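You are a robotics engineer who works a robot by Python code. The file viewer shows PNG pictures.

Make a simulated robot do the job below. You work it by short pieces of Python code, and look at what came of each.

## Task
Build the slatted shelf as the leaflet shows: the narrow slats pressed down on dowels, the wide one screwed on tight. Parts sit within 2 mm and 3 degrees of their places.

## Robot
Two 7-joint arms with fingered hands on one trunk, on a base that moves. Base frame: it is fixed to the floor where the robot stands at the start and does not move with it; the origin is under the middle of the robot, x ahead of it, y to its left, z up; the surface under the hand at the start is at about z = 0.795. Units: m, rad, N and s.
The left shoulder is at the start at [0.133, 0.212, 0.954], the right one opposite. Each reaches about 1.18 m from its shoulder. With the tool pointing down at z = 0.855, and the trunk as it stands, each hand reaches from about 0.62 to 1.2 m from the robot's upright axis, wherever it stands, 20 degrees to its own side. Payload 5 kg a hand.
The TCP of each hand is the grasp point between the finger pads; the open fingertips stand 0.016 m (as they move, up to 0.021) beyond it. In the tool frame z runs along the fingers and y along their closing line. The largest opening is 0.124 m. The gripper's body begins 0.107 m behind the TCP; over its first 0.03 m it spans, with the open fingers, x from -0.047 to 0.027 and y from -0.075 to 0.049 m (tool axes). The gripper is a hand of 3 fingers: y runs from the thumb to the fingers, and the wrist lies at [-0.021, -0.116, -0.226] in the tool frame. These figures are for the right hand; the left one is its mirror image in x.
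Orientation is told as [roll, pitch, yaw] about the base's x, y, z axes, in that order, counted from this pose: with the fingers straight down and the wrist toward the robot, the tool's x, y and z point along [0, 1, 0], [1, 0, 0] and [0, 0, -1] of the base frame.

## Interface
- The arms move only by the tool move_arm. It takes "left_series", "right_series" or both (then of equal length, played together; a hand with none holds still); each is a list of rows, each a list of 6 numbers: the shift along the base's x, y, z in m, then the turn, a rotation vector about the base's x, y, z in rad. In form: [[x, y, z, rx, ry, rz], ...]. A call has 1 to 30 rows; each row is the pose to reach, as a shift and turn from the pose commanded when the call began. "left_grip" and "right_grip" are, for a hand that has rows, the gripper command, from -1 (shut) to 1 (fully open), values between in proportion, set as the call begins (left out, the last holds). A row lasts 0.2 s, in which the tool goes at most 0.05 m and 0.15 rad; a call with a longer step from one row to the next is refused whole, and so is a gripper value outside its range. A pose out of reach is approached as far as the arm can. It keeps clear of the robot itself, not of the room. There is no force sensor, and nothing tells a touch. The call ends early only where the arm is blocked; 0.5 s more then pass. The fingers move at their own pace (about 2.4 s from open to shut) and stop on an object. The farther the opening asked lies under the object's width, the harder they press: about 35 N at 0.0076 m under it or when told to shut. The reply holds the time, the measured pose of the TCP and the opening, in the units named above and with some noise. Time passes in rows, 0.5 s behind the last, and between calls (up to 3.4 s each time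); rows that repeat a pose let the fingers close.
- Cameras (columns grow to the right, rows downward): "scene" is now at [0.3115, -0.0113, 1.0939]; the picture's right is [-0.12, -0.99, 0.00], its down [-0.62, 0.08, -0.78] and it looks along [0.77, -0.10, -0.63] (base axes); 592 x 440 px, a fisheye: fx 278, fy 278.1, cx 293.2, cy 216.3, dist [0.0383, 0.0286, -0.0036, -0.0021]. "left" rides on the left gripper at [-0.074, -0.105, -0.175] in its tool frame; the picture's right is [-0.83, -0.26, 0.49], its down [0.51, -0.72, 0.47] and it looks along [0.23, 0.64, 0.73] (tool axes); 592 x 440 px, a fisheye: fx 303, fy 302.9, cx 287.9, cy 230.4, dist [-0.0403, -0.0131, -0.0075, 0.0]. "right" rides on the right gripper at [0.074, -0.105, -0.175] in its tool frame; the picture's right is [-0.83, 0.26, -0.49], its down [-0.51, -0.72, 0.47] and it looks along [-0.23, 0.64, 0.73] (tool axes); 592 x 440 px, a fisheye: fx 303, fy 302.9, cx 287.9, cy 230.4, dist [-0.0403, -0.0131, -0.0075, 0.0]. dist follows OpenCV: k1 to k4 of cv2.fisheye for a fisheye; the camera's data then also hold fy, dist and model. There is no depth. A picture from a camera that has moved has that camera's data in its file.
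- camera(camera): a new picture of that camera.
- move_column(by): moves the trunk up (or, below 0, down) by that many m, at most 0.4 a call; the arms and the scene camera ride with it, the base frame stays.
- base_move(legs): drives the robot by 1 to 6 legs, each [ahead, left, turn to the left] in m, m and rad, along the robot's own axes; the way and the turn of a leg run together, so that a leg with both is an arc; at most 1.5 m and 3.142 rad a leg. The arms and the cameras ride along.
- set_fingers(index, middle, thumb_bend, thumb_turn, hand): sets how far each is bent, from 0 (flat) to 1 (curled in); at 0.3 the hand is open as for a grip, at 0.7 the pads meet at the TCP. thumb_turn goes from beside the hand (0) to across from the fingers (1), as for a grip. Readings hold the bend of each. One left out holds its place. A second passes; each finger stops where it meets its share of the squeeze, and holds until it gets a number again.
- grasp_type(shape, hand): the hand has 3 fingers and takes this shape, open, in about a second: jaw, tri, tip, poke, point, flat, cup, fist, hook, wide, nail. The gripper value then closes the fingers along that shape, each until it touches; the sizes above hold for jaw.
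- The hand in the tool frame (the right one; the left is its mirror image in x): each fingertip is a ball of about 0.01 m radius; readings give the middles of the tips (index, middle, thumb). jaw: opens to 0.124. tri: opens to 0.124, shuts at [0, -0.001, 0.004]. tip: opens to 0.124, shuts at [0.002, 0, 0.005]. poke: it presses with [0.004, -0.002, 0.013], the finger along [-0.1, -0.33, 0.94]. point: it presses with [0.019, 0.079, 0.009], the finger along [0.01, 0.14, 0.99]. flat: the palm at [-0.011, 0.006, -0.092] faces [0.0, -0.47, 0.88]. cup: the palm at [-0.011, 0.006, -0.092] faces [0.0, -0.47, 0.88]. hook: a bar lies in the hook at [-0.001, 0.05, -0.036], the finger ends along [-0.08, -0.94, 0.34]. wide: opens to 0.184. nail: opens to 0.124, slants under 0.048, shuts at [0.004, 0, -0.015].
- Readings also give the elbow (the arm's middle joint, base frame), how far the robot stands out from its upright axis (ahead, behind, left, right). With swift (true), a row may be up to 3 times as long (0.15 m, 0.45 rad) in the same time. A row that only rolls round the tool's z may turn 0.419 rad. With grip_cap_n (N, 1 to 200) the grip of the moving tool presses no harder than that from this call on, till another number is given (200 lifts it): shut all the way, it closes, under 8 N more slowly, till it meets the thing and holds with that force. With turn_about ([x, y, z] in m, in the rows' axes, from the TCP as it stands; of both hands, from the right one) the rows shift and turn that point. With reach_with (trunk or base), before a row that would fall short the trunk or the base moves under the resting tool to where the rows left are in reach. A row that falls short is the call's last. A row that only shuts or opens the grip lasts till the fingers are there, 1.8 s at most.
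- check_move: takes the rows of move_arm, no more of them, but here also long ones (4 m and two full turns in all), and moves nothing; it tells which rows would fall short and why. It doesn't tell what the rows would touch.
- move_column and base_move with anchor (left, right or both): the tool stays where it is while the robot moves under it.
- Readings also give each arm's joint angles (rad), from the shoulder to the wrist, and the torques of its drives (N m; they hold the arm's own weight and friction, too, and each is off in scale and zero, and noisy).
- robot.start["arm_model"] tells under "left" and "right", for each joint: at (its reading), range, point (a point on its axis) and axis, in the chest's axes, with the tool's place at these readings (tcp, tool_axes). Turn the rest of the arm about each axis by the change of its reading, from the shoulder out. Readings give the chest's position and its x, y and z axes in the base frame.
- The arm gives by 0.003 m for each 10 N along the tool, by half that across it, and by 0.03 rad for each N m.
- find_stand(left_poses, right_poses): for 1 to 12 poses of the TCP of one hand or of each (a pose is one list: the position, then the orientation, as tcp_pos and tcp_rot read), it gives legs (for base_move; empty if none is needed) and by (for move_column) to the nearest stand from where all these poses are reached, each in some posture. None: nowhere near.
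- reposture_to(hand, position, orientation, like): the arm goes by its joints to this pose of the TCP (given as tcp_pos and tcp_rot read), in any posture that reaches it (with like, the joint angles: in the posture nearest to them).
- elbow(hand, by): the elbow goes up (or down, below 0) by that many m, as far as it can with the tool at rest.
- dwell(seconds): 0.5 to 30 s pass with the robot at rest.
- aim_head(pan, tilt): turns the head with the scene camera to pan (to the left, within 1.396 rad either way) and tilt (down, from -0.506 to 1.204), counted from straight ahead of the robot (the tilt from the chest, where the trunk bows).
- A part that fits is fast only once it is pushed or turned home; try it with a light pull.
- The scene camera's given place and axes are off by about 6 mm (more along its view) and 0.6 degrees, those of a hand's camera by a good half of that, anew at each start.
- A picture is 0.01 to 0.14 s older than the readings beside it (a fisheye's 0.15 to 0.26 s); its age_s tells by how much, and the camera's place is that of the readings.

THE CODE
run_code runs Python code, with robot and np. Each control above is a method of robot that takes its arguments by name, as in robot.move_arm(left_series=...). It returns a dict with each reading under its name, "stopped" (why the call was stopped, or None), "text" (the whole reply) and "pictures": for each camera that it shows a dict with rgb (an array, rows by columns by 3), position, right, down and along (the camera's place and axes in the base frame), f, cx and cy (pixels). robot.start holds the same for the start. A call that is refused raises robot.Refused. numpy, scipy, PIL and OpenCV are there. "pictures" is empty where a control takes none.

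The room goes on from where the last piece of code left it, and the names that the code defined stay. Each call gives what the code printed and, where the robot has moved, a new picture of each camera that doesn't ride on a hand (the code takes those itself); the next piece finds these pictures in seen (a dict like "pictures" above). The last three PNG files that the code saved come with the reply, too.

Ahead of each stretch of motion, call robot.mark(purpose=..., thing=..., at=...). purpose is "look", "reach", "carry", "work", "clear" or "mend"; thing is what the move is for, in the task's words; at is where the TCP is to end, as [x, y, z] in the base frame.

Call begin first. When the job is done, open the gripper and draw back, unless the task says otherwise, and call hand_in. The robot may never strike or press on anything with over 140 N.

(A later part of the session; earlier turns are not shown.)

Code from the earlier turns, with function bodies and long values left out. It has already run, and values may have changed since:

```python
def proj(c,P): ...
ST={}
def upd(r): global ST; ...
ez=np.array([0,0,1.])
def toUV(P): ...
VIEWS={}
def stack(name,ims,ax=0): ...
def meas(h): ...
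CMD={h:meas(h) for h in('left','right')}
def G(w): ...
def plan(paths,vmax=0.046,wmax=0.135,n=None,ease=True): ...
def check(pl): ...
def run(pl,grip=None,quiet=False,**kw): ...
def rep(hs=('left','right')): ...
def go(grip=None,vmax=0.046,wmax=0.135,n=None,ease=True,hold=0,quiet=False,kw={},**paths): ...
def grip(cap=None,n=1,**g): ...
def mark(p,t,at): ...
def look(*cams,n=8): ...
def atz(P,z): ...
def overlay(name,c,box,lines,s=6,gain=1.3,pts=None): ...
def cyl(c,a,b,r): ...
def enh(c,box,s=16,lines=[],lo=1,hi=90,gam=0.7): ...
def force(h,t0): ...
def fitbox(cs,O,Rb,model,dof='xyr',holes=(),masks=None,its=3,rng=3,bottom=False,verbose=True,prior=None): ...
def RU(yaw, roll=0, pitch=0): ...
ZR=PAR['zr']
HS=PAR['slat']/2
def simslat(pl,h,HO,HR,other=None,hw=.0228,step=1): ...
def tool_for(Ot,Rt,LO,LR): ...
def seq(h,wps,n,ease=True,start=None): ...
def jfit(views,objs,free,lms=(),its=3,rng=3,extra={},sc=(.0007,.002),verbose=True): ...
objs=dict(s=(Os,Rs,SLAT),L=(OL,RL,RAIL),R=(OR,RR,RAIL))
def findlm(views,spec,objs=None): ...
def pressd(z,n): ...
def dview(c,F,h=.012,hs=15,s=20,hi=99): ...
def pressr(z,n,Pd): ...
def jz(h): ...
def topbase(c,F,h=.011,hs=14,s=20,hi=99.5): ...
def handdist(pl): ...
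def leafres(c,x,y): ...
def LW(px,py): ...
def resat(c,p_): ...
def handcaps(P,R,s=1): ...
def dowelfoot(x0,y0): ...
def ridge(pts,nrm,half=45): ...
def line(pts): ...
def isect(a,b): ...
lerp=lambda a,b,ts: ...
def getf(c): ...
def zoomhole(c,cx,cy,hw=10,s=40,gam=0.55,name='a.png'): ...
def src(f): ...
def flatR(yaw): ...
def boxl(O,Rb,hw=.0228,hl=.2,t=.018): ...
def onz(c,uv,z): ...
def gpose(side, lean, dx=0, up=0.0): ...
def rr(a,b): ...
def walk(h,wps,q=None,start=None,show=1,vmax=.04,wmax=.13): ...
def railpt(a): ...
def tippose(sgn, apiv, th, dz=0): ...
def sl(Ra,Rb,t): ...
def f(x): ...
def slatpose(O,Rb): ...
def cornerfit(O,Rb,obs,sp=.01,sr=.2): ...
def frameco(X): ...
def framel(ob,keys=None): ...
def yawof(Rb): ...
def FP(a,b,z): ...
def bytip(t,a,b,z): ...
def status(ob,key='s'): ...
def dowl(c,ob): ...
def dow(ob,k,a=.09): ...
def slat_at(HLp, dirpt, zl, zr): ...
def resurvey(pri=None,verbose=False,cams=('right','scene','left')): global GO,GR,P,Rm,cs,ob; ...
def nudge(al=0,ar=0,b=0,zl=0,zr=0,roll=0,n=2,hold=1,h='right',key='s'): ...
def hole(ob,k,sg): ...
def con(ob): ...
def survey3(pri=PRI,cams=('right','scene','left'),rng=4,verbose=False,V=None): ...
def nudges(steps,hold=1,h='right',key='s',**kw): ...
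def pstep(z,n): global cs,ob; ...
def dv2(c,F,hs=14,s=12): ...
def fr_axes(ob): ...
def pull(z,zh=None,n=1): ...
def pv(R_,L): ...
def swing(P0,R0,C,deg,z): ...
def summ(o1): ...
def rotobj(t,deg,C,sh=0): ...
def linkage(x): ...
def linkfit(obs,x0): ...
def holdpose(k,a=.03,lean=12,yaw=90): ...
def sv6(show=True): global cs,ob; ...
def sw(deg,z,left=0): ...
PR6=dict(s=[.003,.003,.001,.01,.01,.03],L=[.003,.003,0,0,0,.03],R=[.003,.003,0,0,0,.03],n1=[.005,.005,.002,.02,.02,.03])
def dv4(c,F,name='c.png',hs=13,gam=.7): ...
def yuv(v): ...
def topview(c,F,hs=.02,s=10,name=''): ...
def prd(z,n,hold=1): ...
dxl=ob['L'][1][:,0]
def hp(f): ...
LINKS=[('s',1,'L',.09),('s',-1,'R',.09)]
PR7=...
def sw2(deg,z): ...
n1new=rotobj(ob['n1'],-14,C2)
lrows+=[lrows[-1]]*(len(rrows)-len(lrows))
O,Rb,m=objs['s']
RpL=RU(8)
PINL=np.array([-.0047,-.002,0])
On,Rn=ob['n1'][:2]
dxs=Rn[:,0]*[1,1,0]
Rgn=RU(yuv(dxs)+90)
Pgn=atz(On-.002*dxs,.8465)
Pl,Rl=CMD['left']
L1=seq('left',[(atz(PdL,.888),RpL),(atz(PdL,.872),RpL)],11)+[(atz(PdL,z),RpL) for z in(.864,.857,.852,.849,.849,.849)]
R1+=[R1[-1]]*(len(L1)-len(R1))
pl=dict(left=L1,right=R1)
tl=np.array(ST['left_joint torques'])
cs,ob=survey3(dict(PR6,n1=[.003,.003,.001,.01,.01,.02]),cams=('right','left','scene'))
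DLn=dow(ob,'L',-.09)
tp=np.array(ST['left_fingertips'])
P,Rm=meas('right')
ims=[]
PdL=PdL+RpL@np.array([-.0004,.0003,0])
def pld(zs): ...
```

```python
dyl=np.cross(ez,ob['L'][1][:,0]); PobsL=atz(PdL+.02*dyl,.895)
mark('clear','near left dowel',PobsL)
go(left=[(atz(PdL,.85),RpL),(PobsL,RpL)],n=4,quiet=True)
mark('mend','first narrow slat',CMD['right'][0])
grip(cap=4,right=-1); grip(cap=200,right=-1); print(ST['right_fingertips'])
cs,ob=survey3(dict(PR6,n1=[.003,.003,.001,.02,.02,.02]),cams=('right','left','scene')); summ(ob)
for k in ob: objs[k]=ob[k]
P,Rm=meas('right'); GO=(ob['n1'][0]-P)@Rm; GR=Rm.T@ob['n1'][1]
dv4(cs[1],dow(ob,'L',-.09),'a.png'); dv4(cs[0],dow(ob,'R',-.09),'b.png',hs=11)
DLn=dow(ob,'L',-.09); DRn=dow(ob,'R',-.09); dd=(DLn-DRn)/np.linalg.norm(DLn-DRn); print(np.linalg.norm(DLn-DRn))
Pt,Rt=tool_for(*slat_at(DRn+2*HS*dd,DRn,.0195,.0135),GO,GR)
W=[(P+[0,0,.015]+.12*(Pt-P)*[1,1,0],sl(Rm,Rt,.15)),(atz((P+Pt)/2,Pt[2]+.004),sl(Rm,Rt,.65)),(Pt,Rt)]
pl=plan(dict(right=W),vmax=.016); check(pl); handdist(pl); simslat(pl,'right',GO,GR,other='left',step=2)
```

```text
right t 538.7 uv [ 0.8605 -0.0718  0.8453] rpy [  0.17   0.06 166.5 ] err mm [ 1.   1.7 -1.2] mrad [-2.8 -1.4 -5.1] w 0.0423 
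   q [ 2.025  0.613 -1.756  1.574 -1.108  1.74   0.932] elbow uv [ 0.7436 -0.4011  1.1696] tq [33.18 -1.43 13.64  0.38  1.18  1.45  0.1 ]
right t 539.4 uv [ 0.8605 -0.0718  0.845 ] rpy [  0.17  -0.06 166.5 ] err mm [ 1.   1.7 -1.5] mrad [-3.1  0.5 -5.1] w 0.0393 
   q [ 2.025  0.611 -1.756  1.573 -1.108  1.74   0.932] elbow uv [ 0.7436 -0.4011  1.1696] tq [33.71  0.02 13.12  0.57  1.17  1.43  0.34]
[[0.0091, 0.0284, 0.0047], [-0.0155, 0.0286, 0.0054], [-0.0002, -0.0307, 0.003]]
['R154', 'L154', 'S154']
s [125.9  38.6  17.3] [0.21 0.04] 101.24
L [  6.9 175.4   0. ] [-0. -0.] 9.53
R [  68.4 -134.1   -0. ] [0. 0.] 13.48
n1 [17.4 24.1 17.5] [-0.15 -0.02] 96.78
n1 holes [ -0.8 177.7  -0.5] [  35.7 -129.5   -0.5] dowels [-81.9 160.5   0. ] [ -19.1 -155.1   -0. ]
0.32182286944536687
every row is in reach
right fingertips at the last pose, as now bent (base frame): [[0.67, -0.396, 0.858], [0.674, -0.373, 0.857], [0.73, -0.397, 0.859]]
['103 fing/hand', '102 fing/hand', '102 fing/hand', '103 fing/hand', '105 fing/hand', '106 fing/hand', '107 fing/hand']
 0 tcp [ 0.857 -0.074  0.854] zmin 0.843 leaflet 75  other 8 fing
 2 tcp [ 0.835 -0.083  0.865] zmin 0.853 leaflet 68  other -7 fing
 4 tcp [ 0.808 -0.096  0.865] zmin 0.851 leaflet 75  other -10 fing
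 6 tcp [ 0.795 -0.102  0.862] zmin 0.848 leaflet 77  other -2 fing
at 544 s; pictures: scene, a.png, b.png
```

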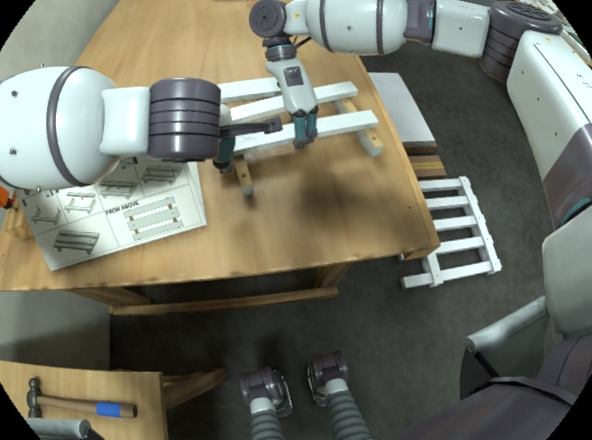

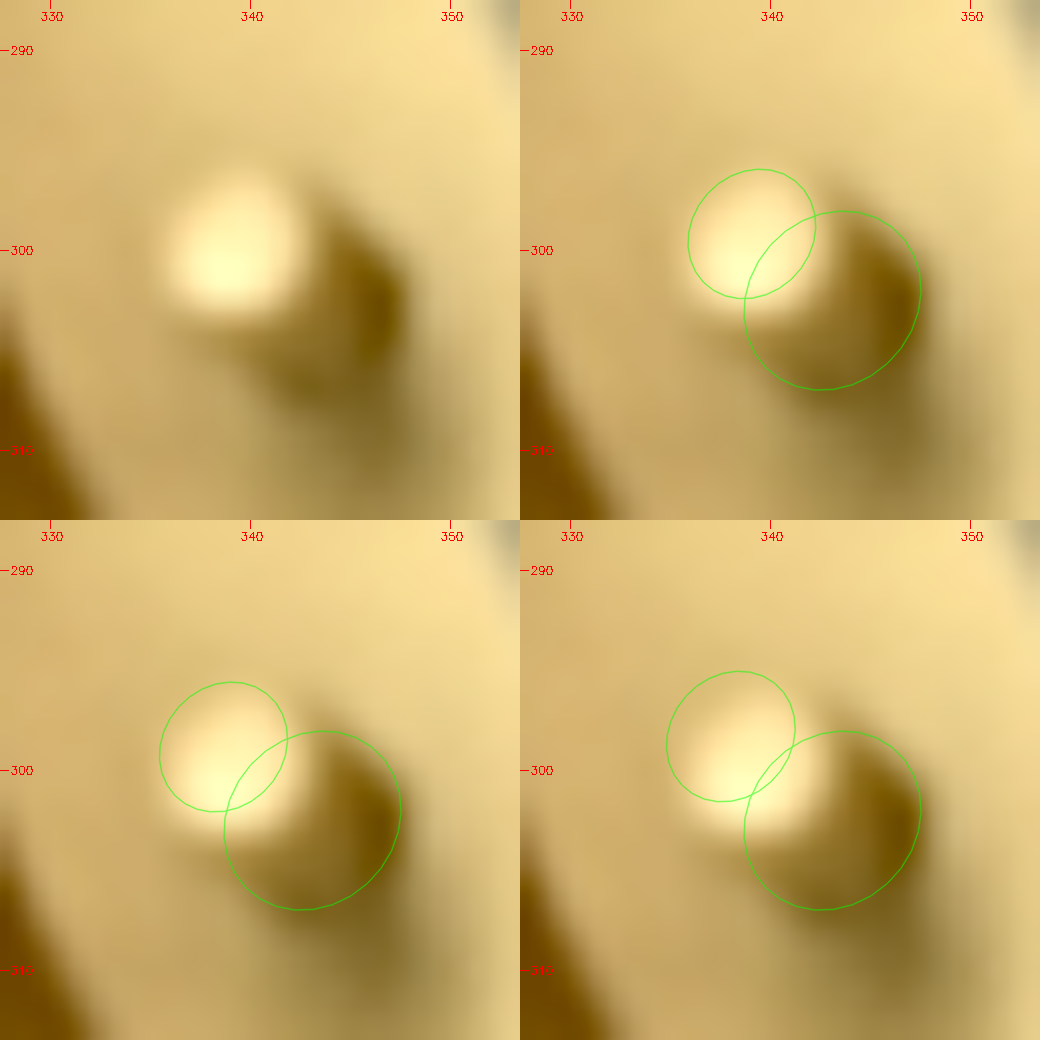

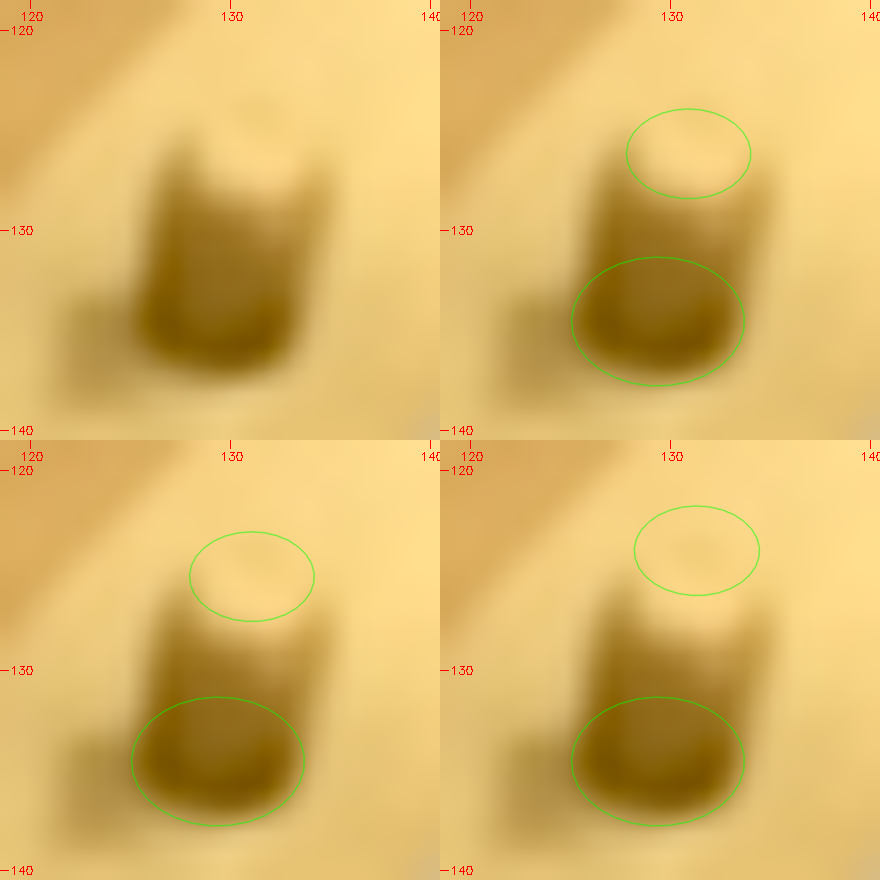

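```python
import inspect
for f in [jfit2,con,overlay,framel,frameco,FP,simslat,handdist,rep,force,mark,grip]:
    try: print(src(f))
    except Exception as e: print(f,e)
print(PR6); print(PR7); print(LINKS)
rep(['left','right'])
print([ (np.round(toUV(p),4).tolist()) for p,R in pl['right']])
cs=look('right','left','scene')
ob={k:objs[k] for k in ['L','R','s','n1']}
summ(ob)
for c,nm in zip(cs,'abc'):
    overlay(nm+'.png',c,(0,0,592,440),framel(ob),s=2)
```

```text
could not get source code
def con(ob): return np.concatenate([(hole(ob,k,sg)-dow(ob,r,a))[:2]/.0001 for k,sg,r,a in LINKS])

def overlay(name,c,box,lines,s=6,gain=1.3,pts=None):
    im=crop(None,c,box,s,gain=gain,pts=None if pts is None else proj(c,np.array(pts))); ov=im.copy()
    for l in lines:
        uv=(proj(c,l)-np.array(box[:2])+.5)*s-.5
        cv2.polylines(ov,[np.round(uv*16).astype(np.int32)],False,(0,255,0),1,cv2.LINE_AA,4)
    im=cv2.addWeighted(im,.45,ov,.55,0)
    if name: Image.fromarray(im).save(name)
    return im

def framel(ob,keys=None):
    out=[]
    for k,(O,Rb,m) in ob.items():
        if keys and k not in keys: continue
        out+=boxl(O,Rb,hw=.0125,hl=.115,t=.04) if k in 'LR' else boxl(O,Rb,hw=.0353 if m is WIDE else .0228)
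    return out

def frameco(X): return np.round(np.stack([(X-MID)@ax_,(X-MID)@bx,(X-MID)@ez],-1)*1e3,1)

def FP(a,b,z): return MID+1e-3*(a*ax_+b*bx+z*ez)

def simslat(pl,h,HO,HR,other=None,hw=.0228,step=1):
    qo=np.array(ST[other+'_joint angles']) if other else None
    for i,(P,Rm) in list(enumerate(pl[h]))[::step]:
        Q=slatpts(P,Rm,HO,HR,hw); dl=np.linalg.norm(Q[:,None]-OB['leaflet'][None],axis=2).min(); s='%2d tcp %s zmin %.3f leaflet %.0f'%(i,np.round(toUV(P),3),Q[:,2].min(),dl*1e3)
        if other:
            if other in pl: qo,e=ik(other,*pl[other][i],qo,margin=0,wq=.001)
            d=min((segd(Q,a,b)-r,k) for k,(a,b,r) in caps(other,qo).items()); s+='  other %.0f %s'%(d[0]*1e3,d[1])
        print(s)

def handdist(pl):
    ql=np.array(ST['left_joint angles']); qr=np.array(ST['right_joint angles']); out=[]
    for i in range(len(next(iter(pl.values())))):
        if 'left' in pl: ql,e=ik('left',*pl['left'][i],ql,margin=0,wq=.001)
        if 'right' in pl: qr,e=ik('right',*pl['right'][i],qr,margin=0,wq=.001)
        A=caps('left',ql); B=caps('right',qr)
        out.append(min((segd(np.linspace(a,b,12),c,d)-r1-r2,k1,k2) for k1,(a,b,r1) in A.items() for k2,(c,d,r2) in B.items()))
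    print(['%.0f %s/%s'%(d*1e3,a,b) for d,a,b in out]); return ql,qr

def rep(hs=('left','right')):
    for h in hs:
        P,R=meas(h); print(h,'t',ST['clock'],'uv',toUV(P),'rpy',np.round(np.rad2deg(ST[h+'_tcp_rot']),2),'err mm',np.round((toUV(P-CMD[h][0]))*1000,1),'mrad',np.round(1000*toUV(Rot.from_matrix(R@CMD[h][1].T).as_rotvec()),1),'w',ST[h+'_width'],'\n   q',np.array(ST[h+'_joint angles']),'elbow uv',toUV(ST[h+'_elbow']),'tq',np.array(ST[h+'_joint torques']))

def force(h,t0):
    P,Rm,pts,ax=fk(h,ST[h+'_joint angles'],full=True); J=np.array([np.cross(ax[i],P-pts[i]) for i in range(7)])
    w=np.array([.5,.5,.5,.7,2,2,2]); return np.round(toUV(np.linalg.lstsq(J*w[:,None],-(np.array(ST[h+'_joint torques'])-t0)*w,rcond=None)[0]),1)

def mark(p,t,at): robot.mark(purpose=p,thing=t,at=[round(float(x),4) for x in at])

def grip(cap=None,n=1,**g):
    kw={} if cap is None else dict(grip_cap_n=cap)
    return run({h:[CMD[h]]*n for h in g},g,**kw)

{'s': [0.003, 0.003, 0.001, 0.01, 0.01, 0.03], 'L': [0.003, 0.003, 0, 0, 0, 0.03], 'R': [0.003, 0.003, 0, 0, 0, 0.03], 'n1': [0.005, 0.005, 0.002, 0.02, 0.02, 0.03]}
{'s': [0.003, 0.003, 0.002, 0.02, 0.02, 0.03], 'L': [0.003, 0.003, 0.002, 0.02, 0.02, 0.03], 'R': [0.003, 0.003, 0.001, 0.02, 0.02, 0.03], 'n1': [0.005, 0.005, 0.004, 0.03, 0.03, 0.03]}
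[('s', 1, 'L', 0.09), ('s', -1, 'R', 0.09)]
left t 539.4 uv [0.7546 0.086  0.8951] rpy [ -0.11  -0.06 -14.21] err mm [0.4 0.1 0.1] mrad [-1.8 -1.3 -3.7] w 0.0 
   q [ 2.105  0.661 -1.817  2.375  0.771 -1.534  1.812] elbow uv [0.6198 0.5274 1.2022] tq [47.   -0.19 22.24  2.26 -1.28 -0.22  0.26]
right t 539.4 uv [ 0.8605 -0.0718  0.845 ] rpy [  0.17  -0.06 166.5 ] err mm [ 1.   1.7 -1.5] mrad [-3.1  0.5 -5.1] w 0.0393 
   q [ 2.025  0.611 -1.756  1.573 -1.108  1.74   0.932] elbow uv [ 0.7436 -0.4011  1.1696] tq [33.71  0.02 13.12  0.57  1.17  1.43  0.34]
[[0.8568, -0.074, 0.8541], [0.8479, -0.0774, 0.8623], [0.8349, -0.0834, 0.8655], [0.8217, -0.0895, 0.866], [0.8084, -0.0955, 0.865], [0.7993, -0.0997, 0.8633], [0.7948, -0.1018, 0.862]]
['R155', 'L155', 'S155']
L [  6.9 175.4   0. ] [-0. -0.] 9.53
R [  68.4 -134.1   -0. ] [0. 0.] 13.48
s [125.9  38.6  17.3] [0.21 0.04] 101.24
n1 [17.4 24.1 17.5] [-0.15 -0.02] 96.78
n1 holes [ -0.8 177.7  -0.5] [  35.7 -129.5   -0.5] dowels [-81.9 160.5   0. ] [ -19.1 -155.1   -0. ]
at 548 s; pictures: a.png, b.png, c.png
```

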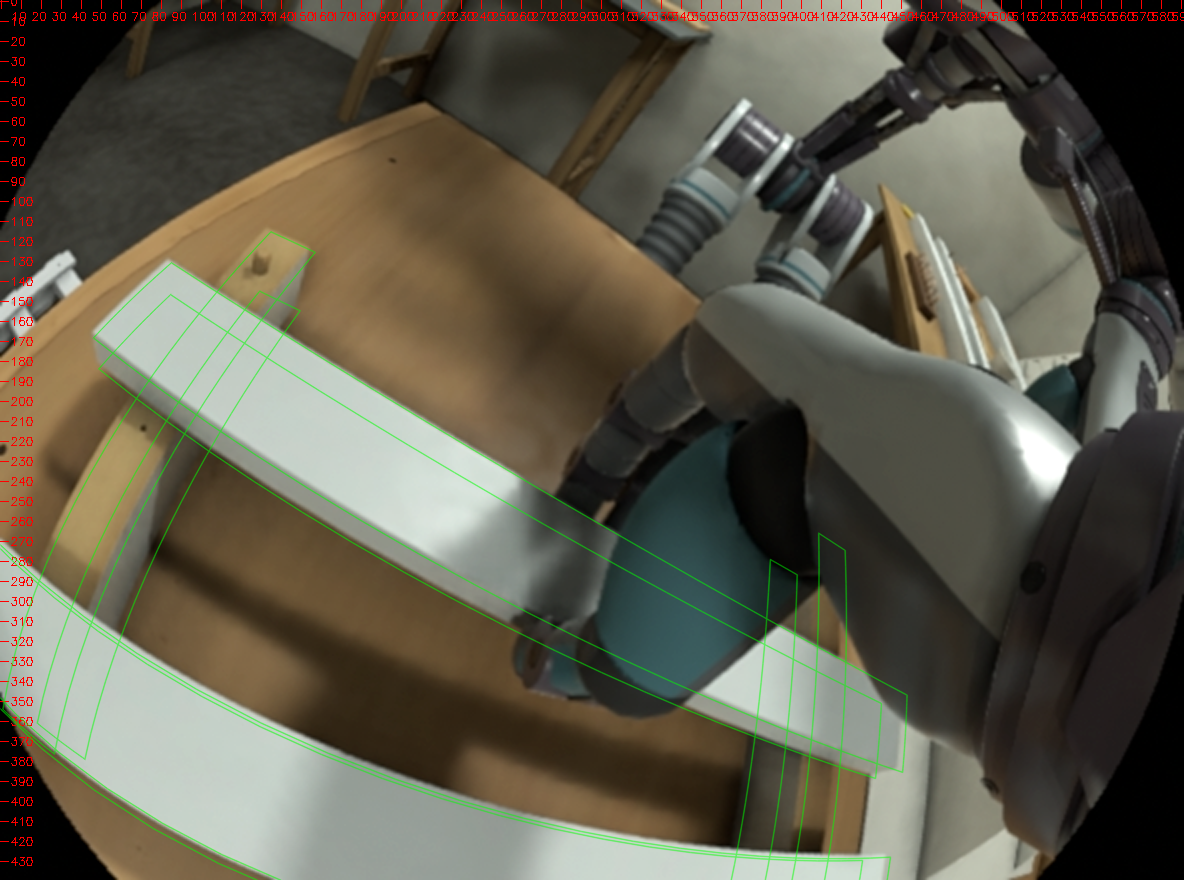

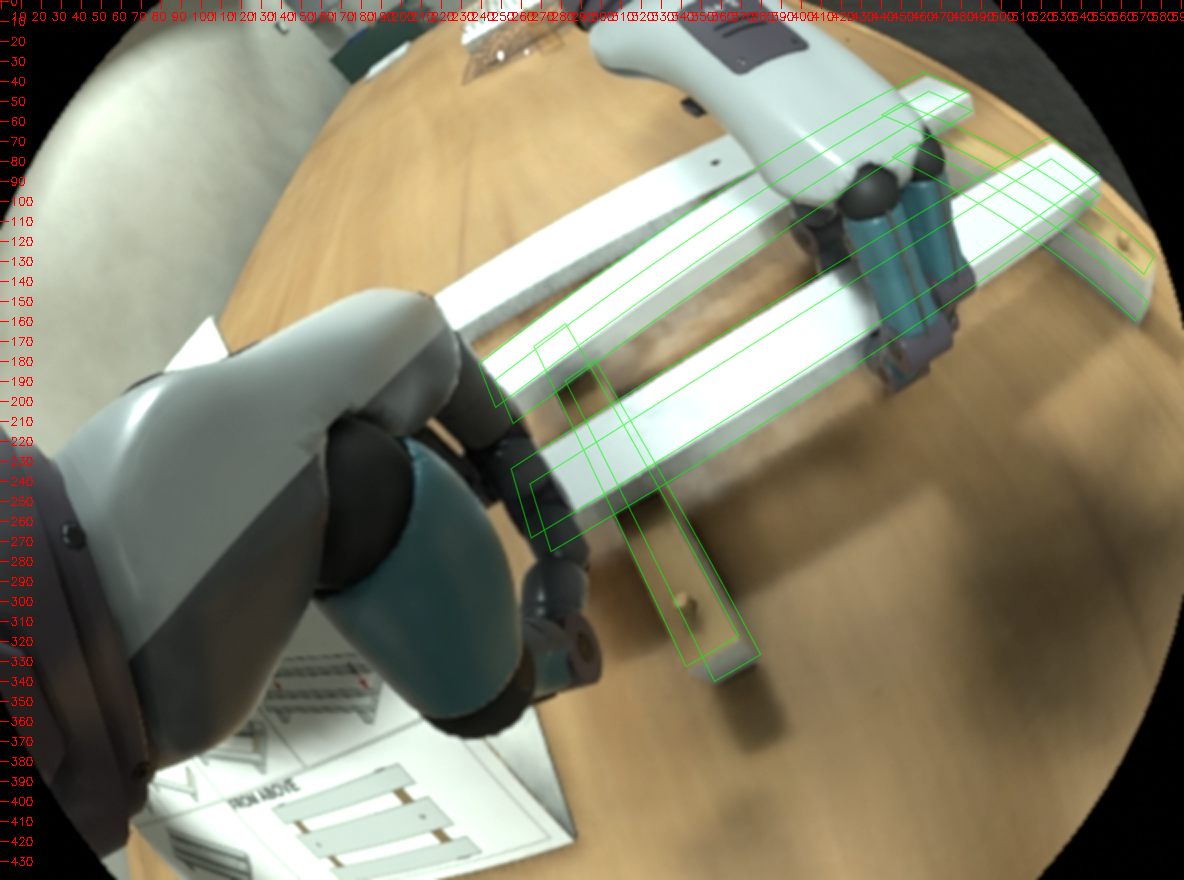

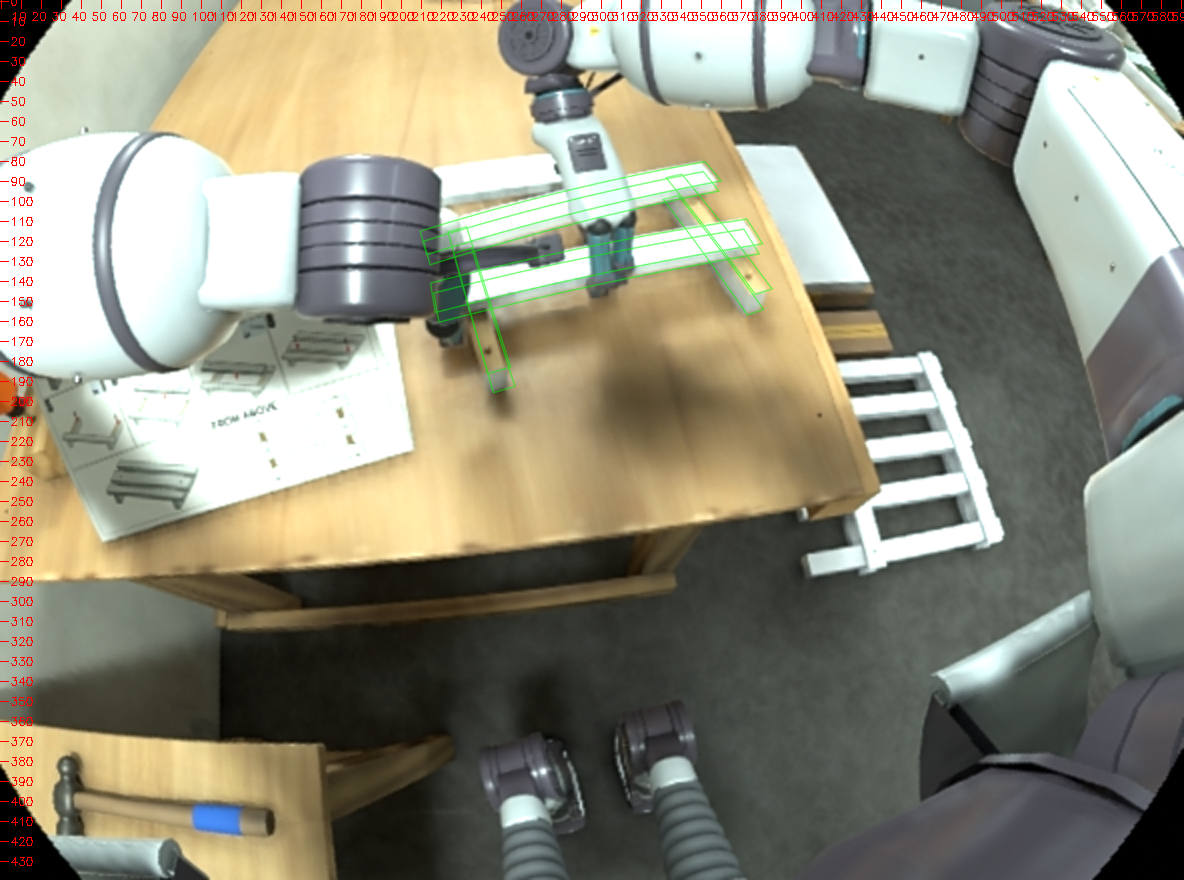

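```python
Pl,Rl=CMD['left']
pl2={'right':pl['right']+[pl['right'][-1]]}
n=len(pl2['right'])
pl2['left']=[(Pl+ez*0.012*min(1,(i+1)/4),Rl) for i in range(n)]
mark('carry','narrow slat',pl['right'][-1][0])
r=run(pl2)
P,Rm=meas('right')
objs['n1']=(P+Rm@GO,Rm@GR,objs['n1'][2])
sv6()
```

```text
right t 550.6 uv [ 0.7948 -0.1039  0.8612] rpy [ -1.09  -0.52 170.8 ] err mm [ 0.  -2.2 -0.8] mrad [ 1.5  5.7 -3.1] w 0.0364 
   q [ 2.032  0.728 -1.745  1.796 -1.115  1.738  0.962] elbow uv [ 0.7194 -0.4508  1.176 ] tq [30.6  -0.64 13.84  1.87  1.45  1.53  0.11]
left t 550.6 uv [0.7548 0.0855 0.9071] rpy [ -0.11  -0.06 -14.21] err mm [ 0.6 -0.4  0.1] mrad [-1.8 -1.3 -3.7] w 0.0 
   q [ 2.119  0.661 -1.796  2.381  0.799 -1.545  1.803] elbow uv [0.617  0.5282 1.2078] tq [47.5  -1.08 22.22  1.45 -1.23 -0.19  0.29]
['R156', 'L156', 'S156']
s [125.9  38.7  17.9] [ 0.28 -0.17] 101.49
L [  6.2 175.3   0. ] [-0. -0.] 9.61
R [  69.1 -133.9   -0. ] [0. 0.] 13.51
n1 [-47.2  -4.7  31.6] [ 1.28 -1.1 ] 100.47
n1 holes [-75.7 147.7  17.1] [ -19.5 -156.4   10. ] dowels [-82.5 160.3   0. ] [ -18.4 -154.9   -0. ]
right hole - dowel (along, across rail, gap) [-1.4 -1.3 10. ]
at 553 s; pictures: scene, a.png, b.png
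```

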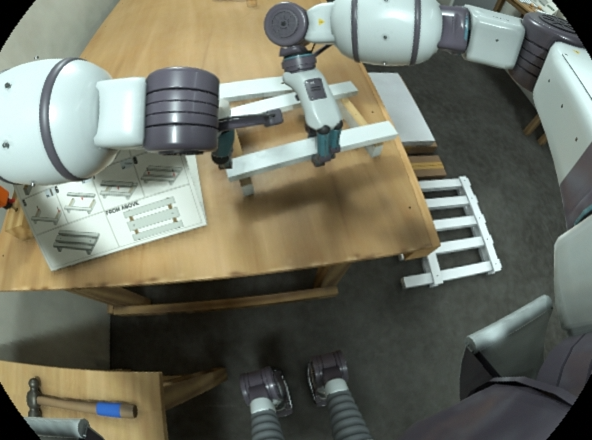

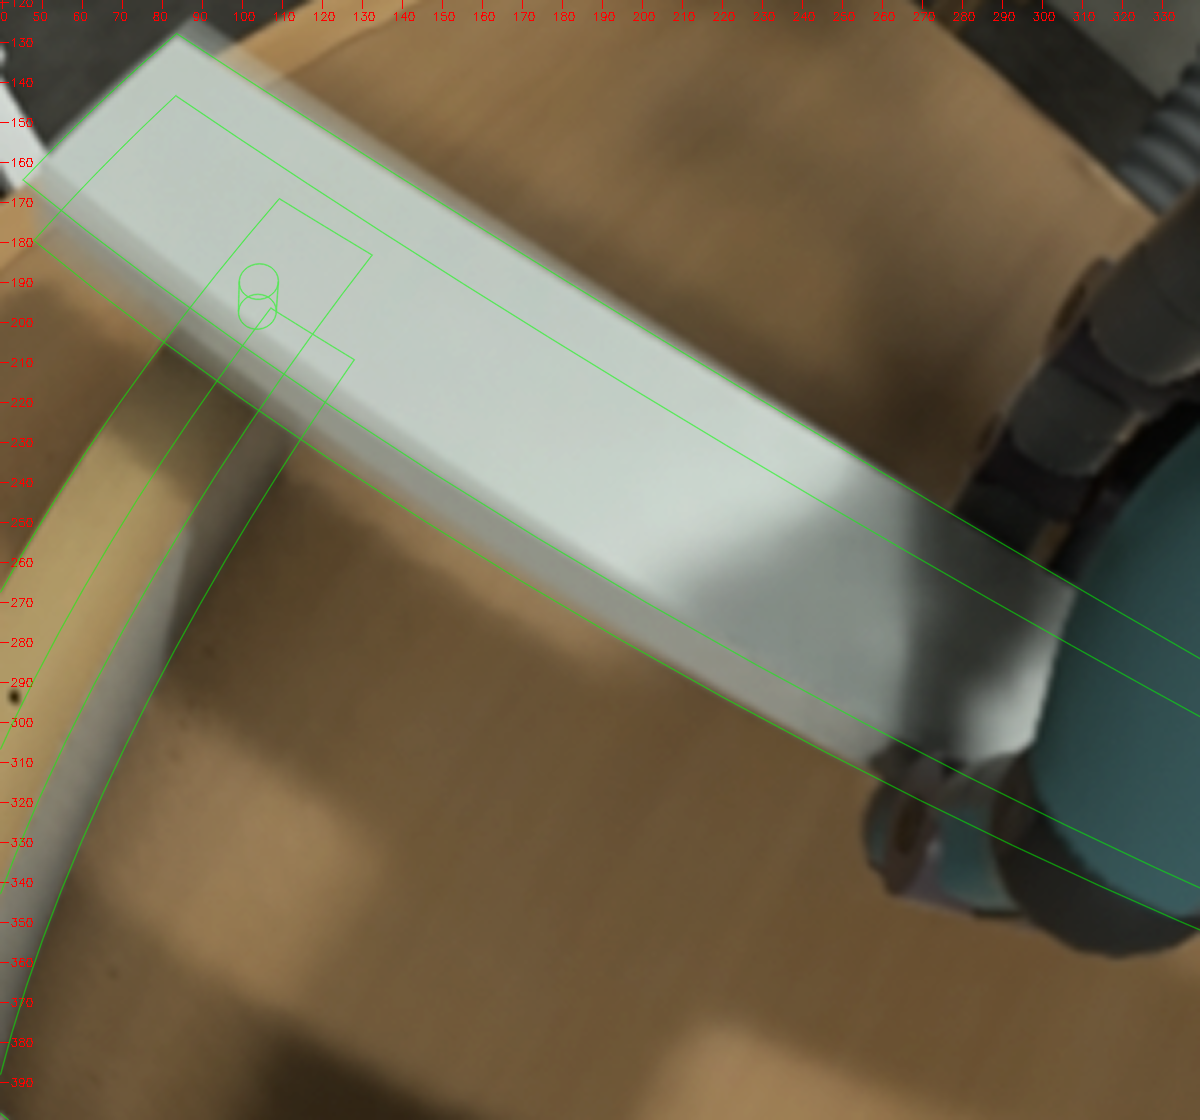

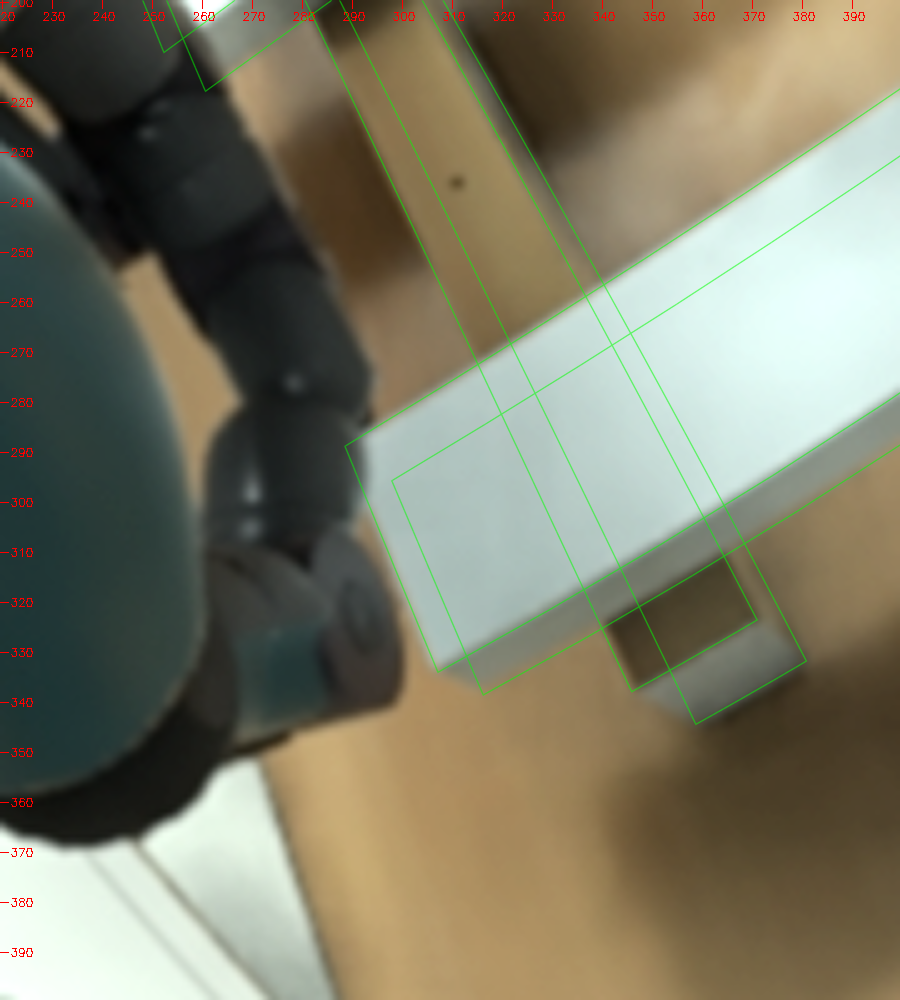

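```python
sv6()
print(ST['right_fingertips'],ST['right_width'])
overlay('c.png',cs[1],(380,40,592,260),framel(ob),s=5)
```

```text
['R157', 'L157', 'S157']
s [124.7  38.4  17.4] [0.32 0.02] 101.07
L [  6.2 175.2   0. ] [-0. -0.] 9.62
R [  66.8 -134.4   -0. ] [0. 0.] 13.53
n1 [-47.2  -4.6  29.4] [ 0.54 -0.14] 100.84
n1 holes [-76.4 147.4  12.1] [ -18.2 -156.4   10.8] dowels [-82.6 160.2   0. ] [ -20.7 -155.5   -0. ]
right hole - dowel (along, across rail, gap) [ 2.2 -1.5 10.8]
[[0.0081, 0.029, 0.0041], [-0.0149, 0.0291, 0.0052], [-0.0002, -0.0307, 0.003]] 0.0364
at 558 s; pictures: a.png, b.png, c.png
```

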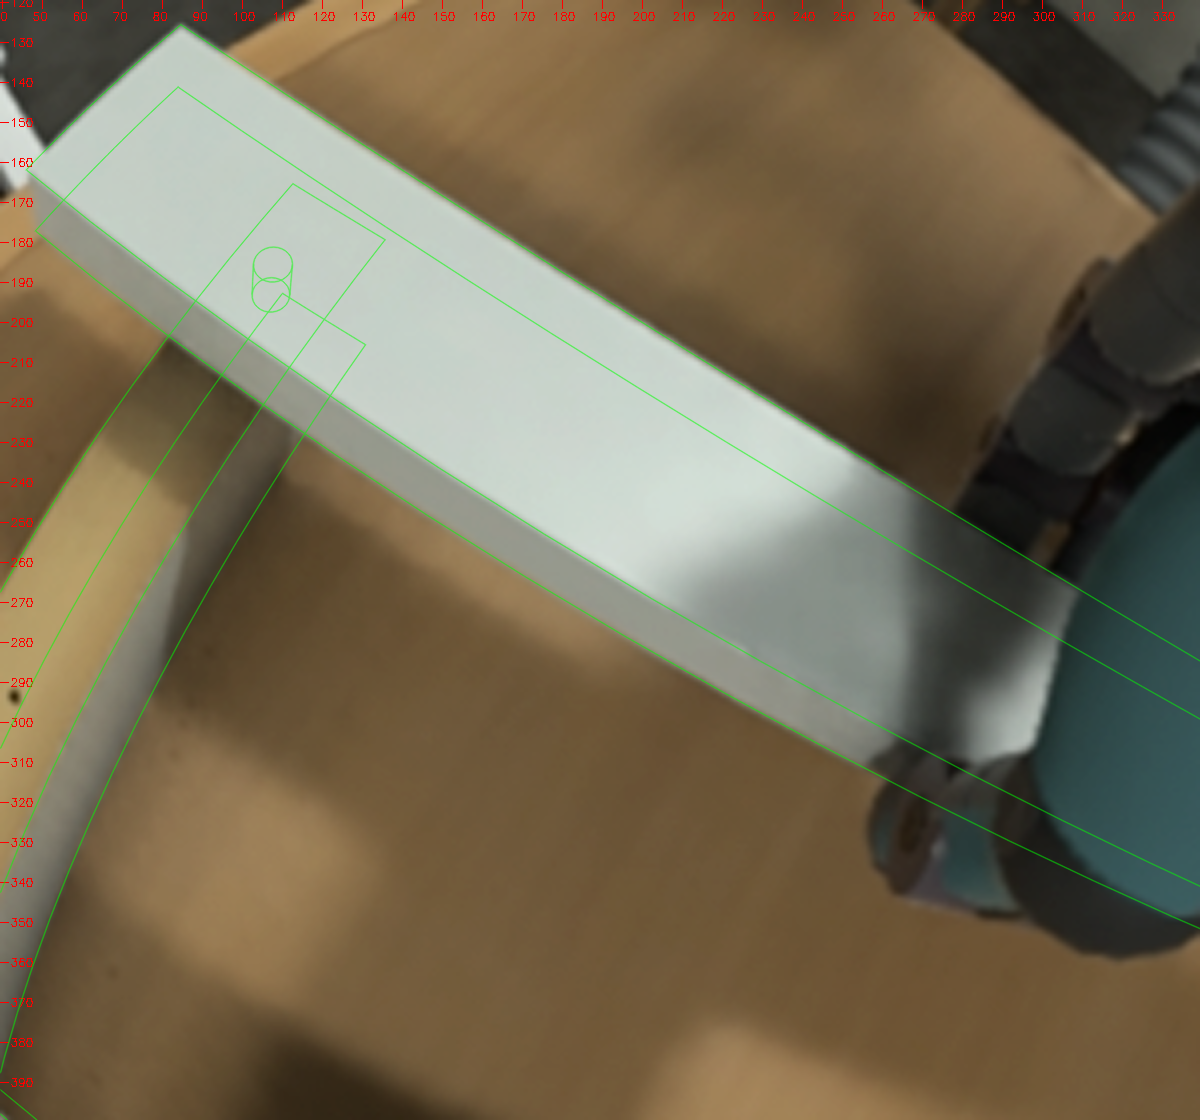

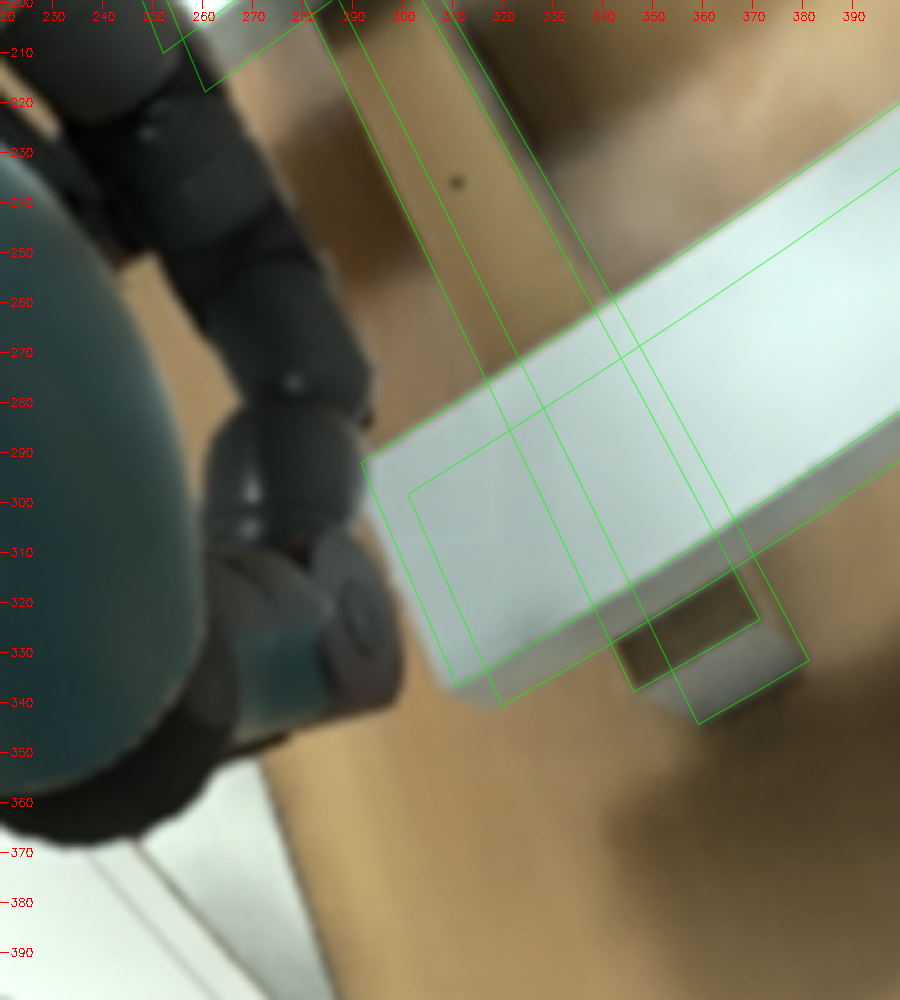

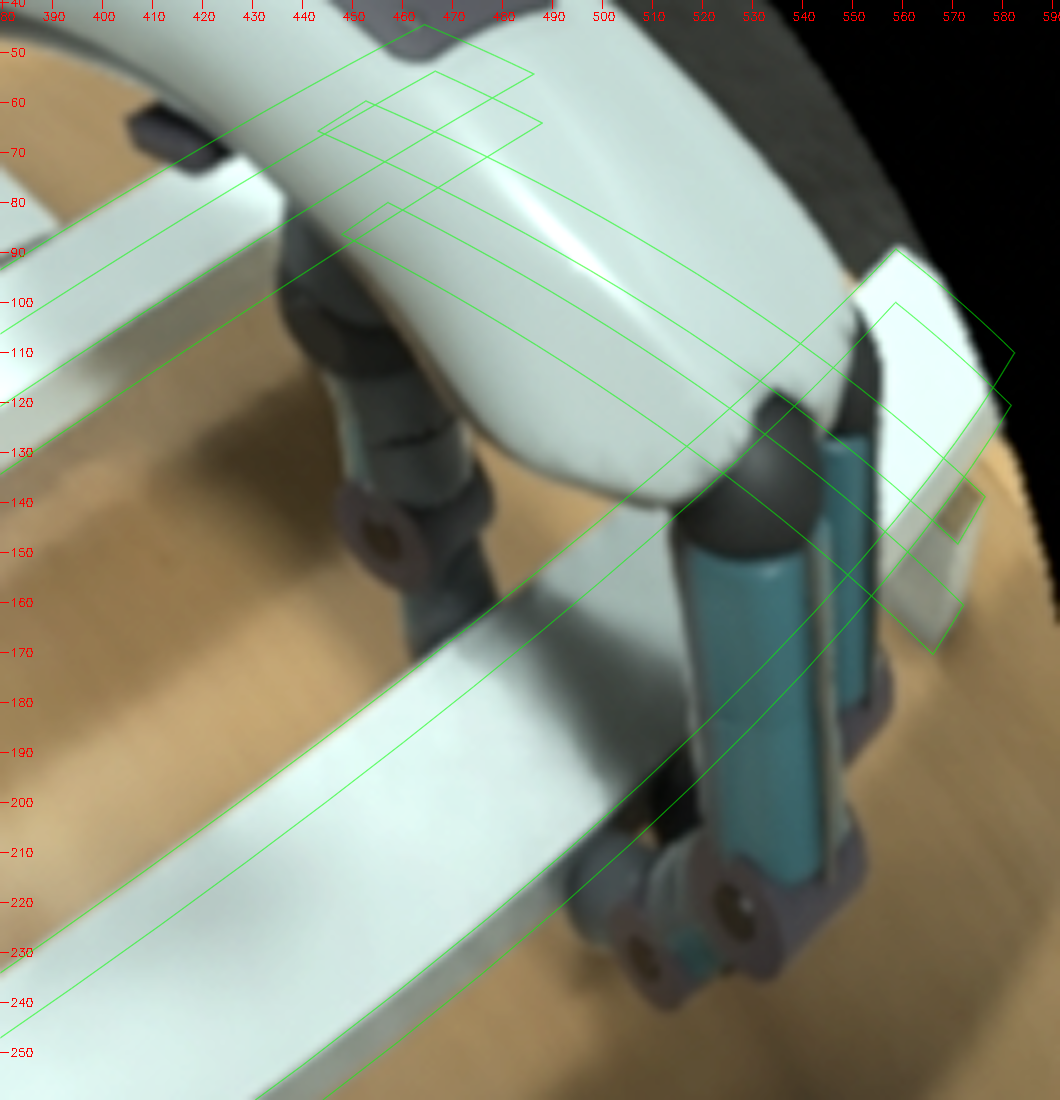

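```python
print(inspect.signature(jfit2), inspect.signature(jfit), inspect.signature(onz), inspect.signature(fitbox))
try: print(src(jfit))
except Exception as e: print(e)
def blob(c,p,r=4,dark=True):
    g=c['rgb'].astype(float).mean(2) ; x0,y0=int(round(p[0])),int(round(p[1]))
    for _ in range(3):
        w=g[y0-r:y0+r+1,x0-r:x0+r+1]; bg=np.median(np.r_[w[0],w[-1],w[:,0],w[:,-1]]); d=(bg-w) if dark else (w-bg); d=np.clip(d-0.3*d.max(),0,None)
        yy,xx=np.mgrid[y0-r:y0+r+1,x0-r:x0+r+1]; x,y=(d*xx).sum()/d.sum(),(d*yy).sum()/d.sum(); x0,y0=int(round(x)),int(round(y))
    return np.array([x,y])
for nm,p in [('R155',(71.5,213.5)),('R156',(42.5,293.5)),('R157',(42.5,293.5)),('L156',(310.7,236)),('L157',(310.7,236))]:
    b=blob(VIEWS[nm],p); print(nm,np.round(b,2),frameco(onz(VIEWS[nm],b,ZR)))
c=VIEWS['R155']
overlay('a.png',c,(105,105,165,165),cyl(c,FP(-19.1,-155.1,0),FP(-19.1,-155.1,10),.004),s=16)
```

```text
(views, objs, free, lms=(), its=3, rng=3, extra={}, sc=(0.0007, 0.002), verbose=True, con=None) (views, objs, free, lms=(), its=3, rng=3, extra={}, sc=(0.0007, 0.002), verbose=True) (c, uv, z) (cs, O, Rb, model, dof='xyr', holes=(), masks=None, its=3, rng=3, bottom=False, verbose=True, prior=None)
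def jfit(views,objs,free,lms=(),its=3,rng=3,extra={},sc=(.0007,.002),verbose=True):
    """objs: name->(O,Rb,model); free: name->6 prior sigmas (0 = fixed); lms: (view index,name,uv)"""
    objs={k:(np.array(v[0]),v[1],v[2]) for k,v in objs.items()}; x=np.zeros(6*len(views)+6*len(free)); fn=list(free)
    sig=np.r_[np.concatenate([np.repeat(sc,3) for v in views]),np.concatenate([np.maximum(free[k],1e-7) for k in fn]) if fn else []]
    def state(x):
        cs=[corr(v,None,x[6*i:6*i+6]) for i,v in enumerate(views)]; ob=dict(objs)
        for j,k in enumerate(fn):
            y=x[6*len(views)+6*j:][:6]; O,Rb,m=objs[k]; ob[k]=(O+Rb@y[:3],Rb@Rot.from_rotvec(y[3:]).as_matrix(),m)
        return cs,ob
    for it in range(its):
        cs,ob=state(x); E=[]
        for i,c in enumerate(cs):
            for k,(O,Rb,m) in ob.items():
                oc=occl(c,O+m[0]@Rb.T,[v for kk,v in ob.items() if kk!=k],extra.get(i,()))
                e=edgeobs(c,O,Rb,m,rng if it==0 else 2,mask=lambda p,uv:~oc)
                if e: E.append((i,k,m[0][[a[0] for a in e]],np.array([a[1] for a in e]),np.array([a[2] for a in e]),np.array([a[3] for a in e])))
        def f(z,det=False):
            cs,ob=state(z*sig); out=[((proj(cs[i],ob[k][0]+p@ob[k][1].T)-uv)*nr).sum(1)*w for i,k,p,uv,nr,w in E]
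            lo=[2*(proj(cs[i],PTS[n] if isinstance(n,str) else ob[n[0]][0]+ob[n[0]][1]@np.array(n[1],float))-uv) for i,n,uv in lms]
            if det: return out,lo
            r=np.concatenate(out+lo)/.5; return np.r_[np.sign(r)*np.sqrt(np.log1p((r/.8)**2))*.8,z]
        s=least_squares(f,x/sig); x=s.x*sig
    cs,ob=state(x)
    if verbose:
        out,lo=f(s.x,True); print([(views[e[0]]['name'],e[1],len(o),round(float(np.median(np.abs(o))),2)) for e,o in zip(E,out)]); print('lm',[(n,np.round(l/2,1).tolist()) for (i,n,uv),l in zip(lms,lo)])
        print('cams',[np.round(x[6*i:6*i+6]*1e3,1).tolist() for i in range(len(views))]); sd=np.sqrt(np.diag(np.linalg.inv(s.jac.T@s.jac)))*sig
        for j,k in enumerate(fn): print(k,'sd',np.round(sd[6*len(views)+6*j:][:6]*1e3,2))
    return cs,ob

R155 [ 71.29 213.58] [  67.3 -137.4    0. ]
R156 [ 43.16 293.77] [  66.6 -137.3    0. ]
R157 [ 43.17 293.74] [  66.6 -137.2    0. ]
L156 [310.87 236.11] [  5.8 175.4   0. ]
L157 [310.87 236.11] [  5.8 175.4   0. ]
at 558 s; pictures: a.png
```

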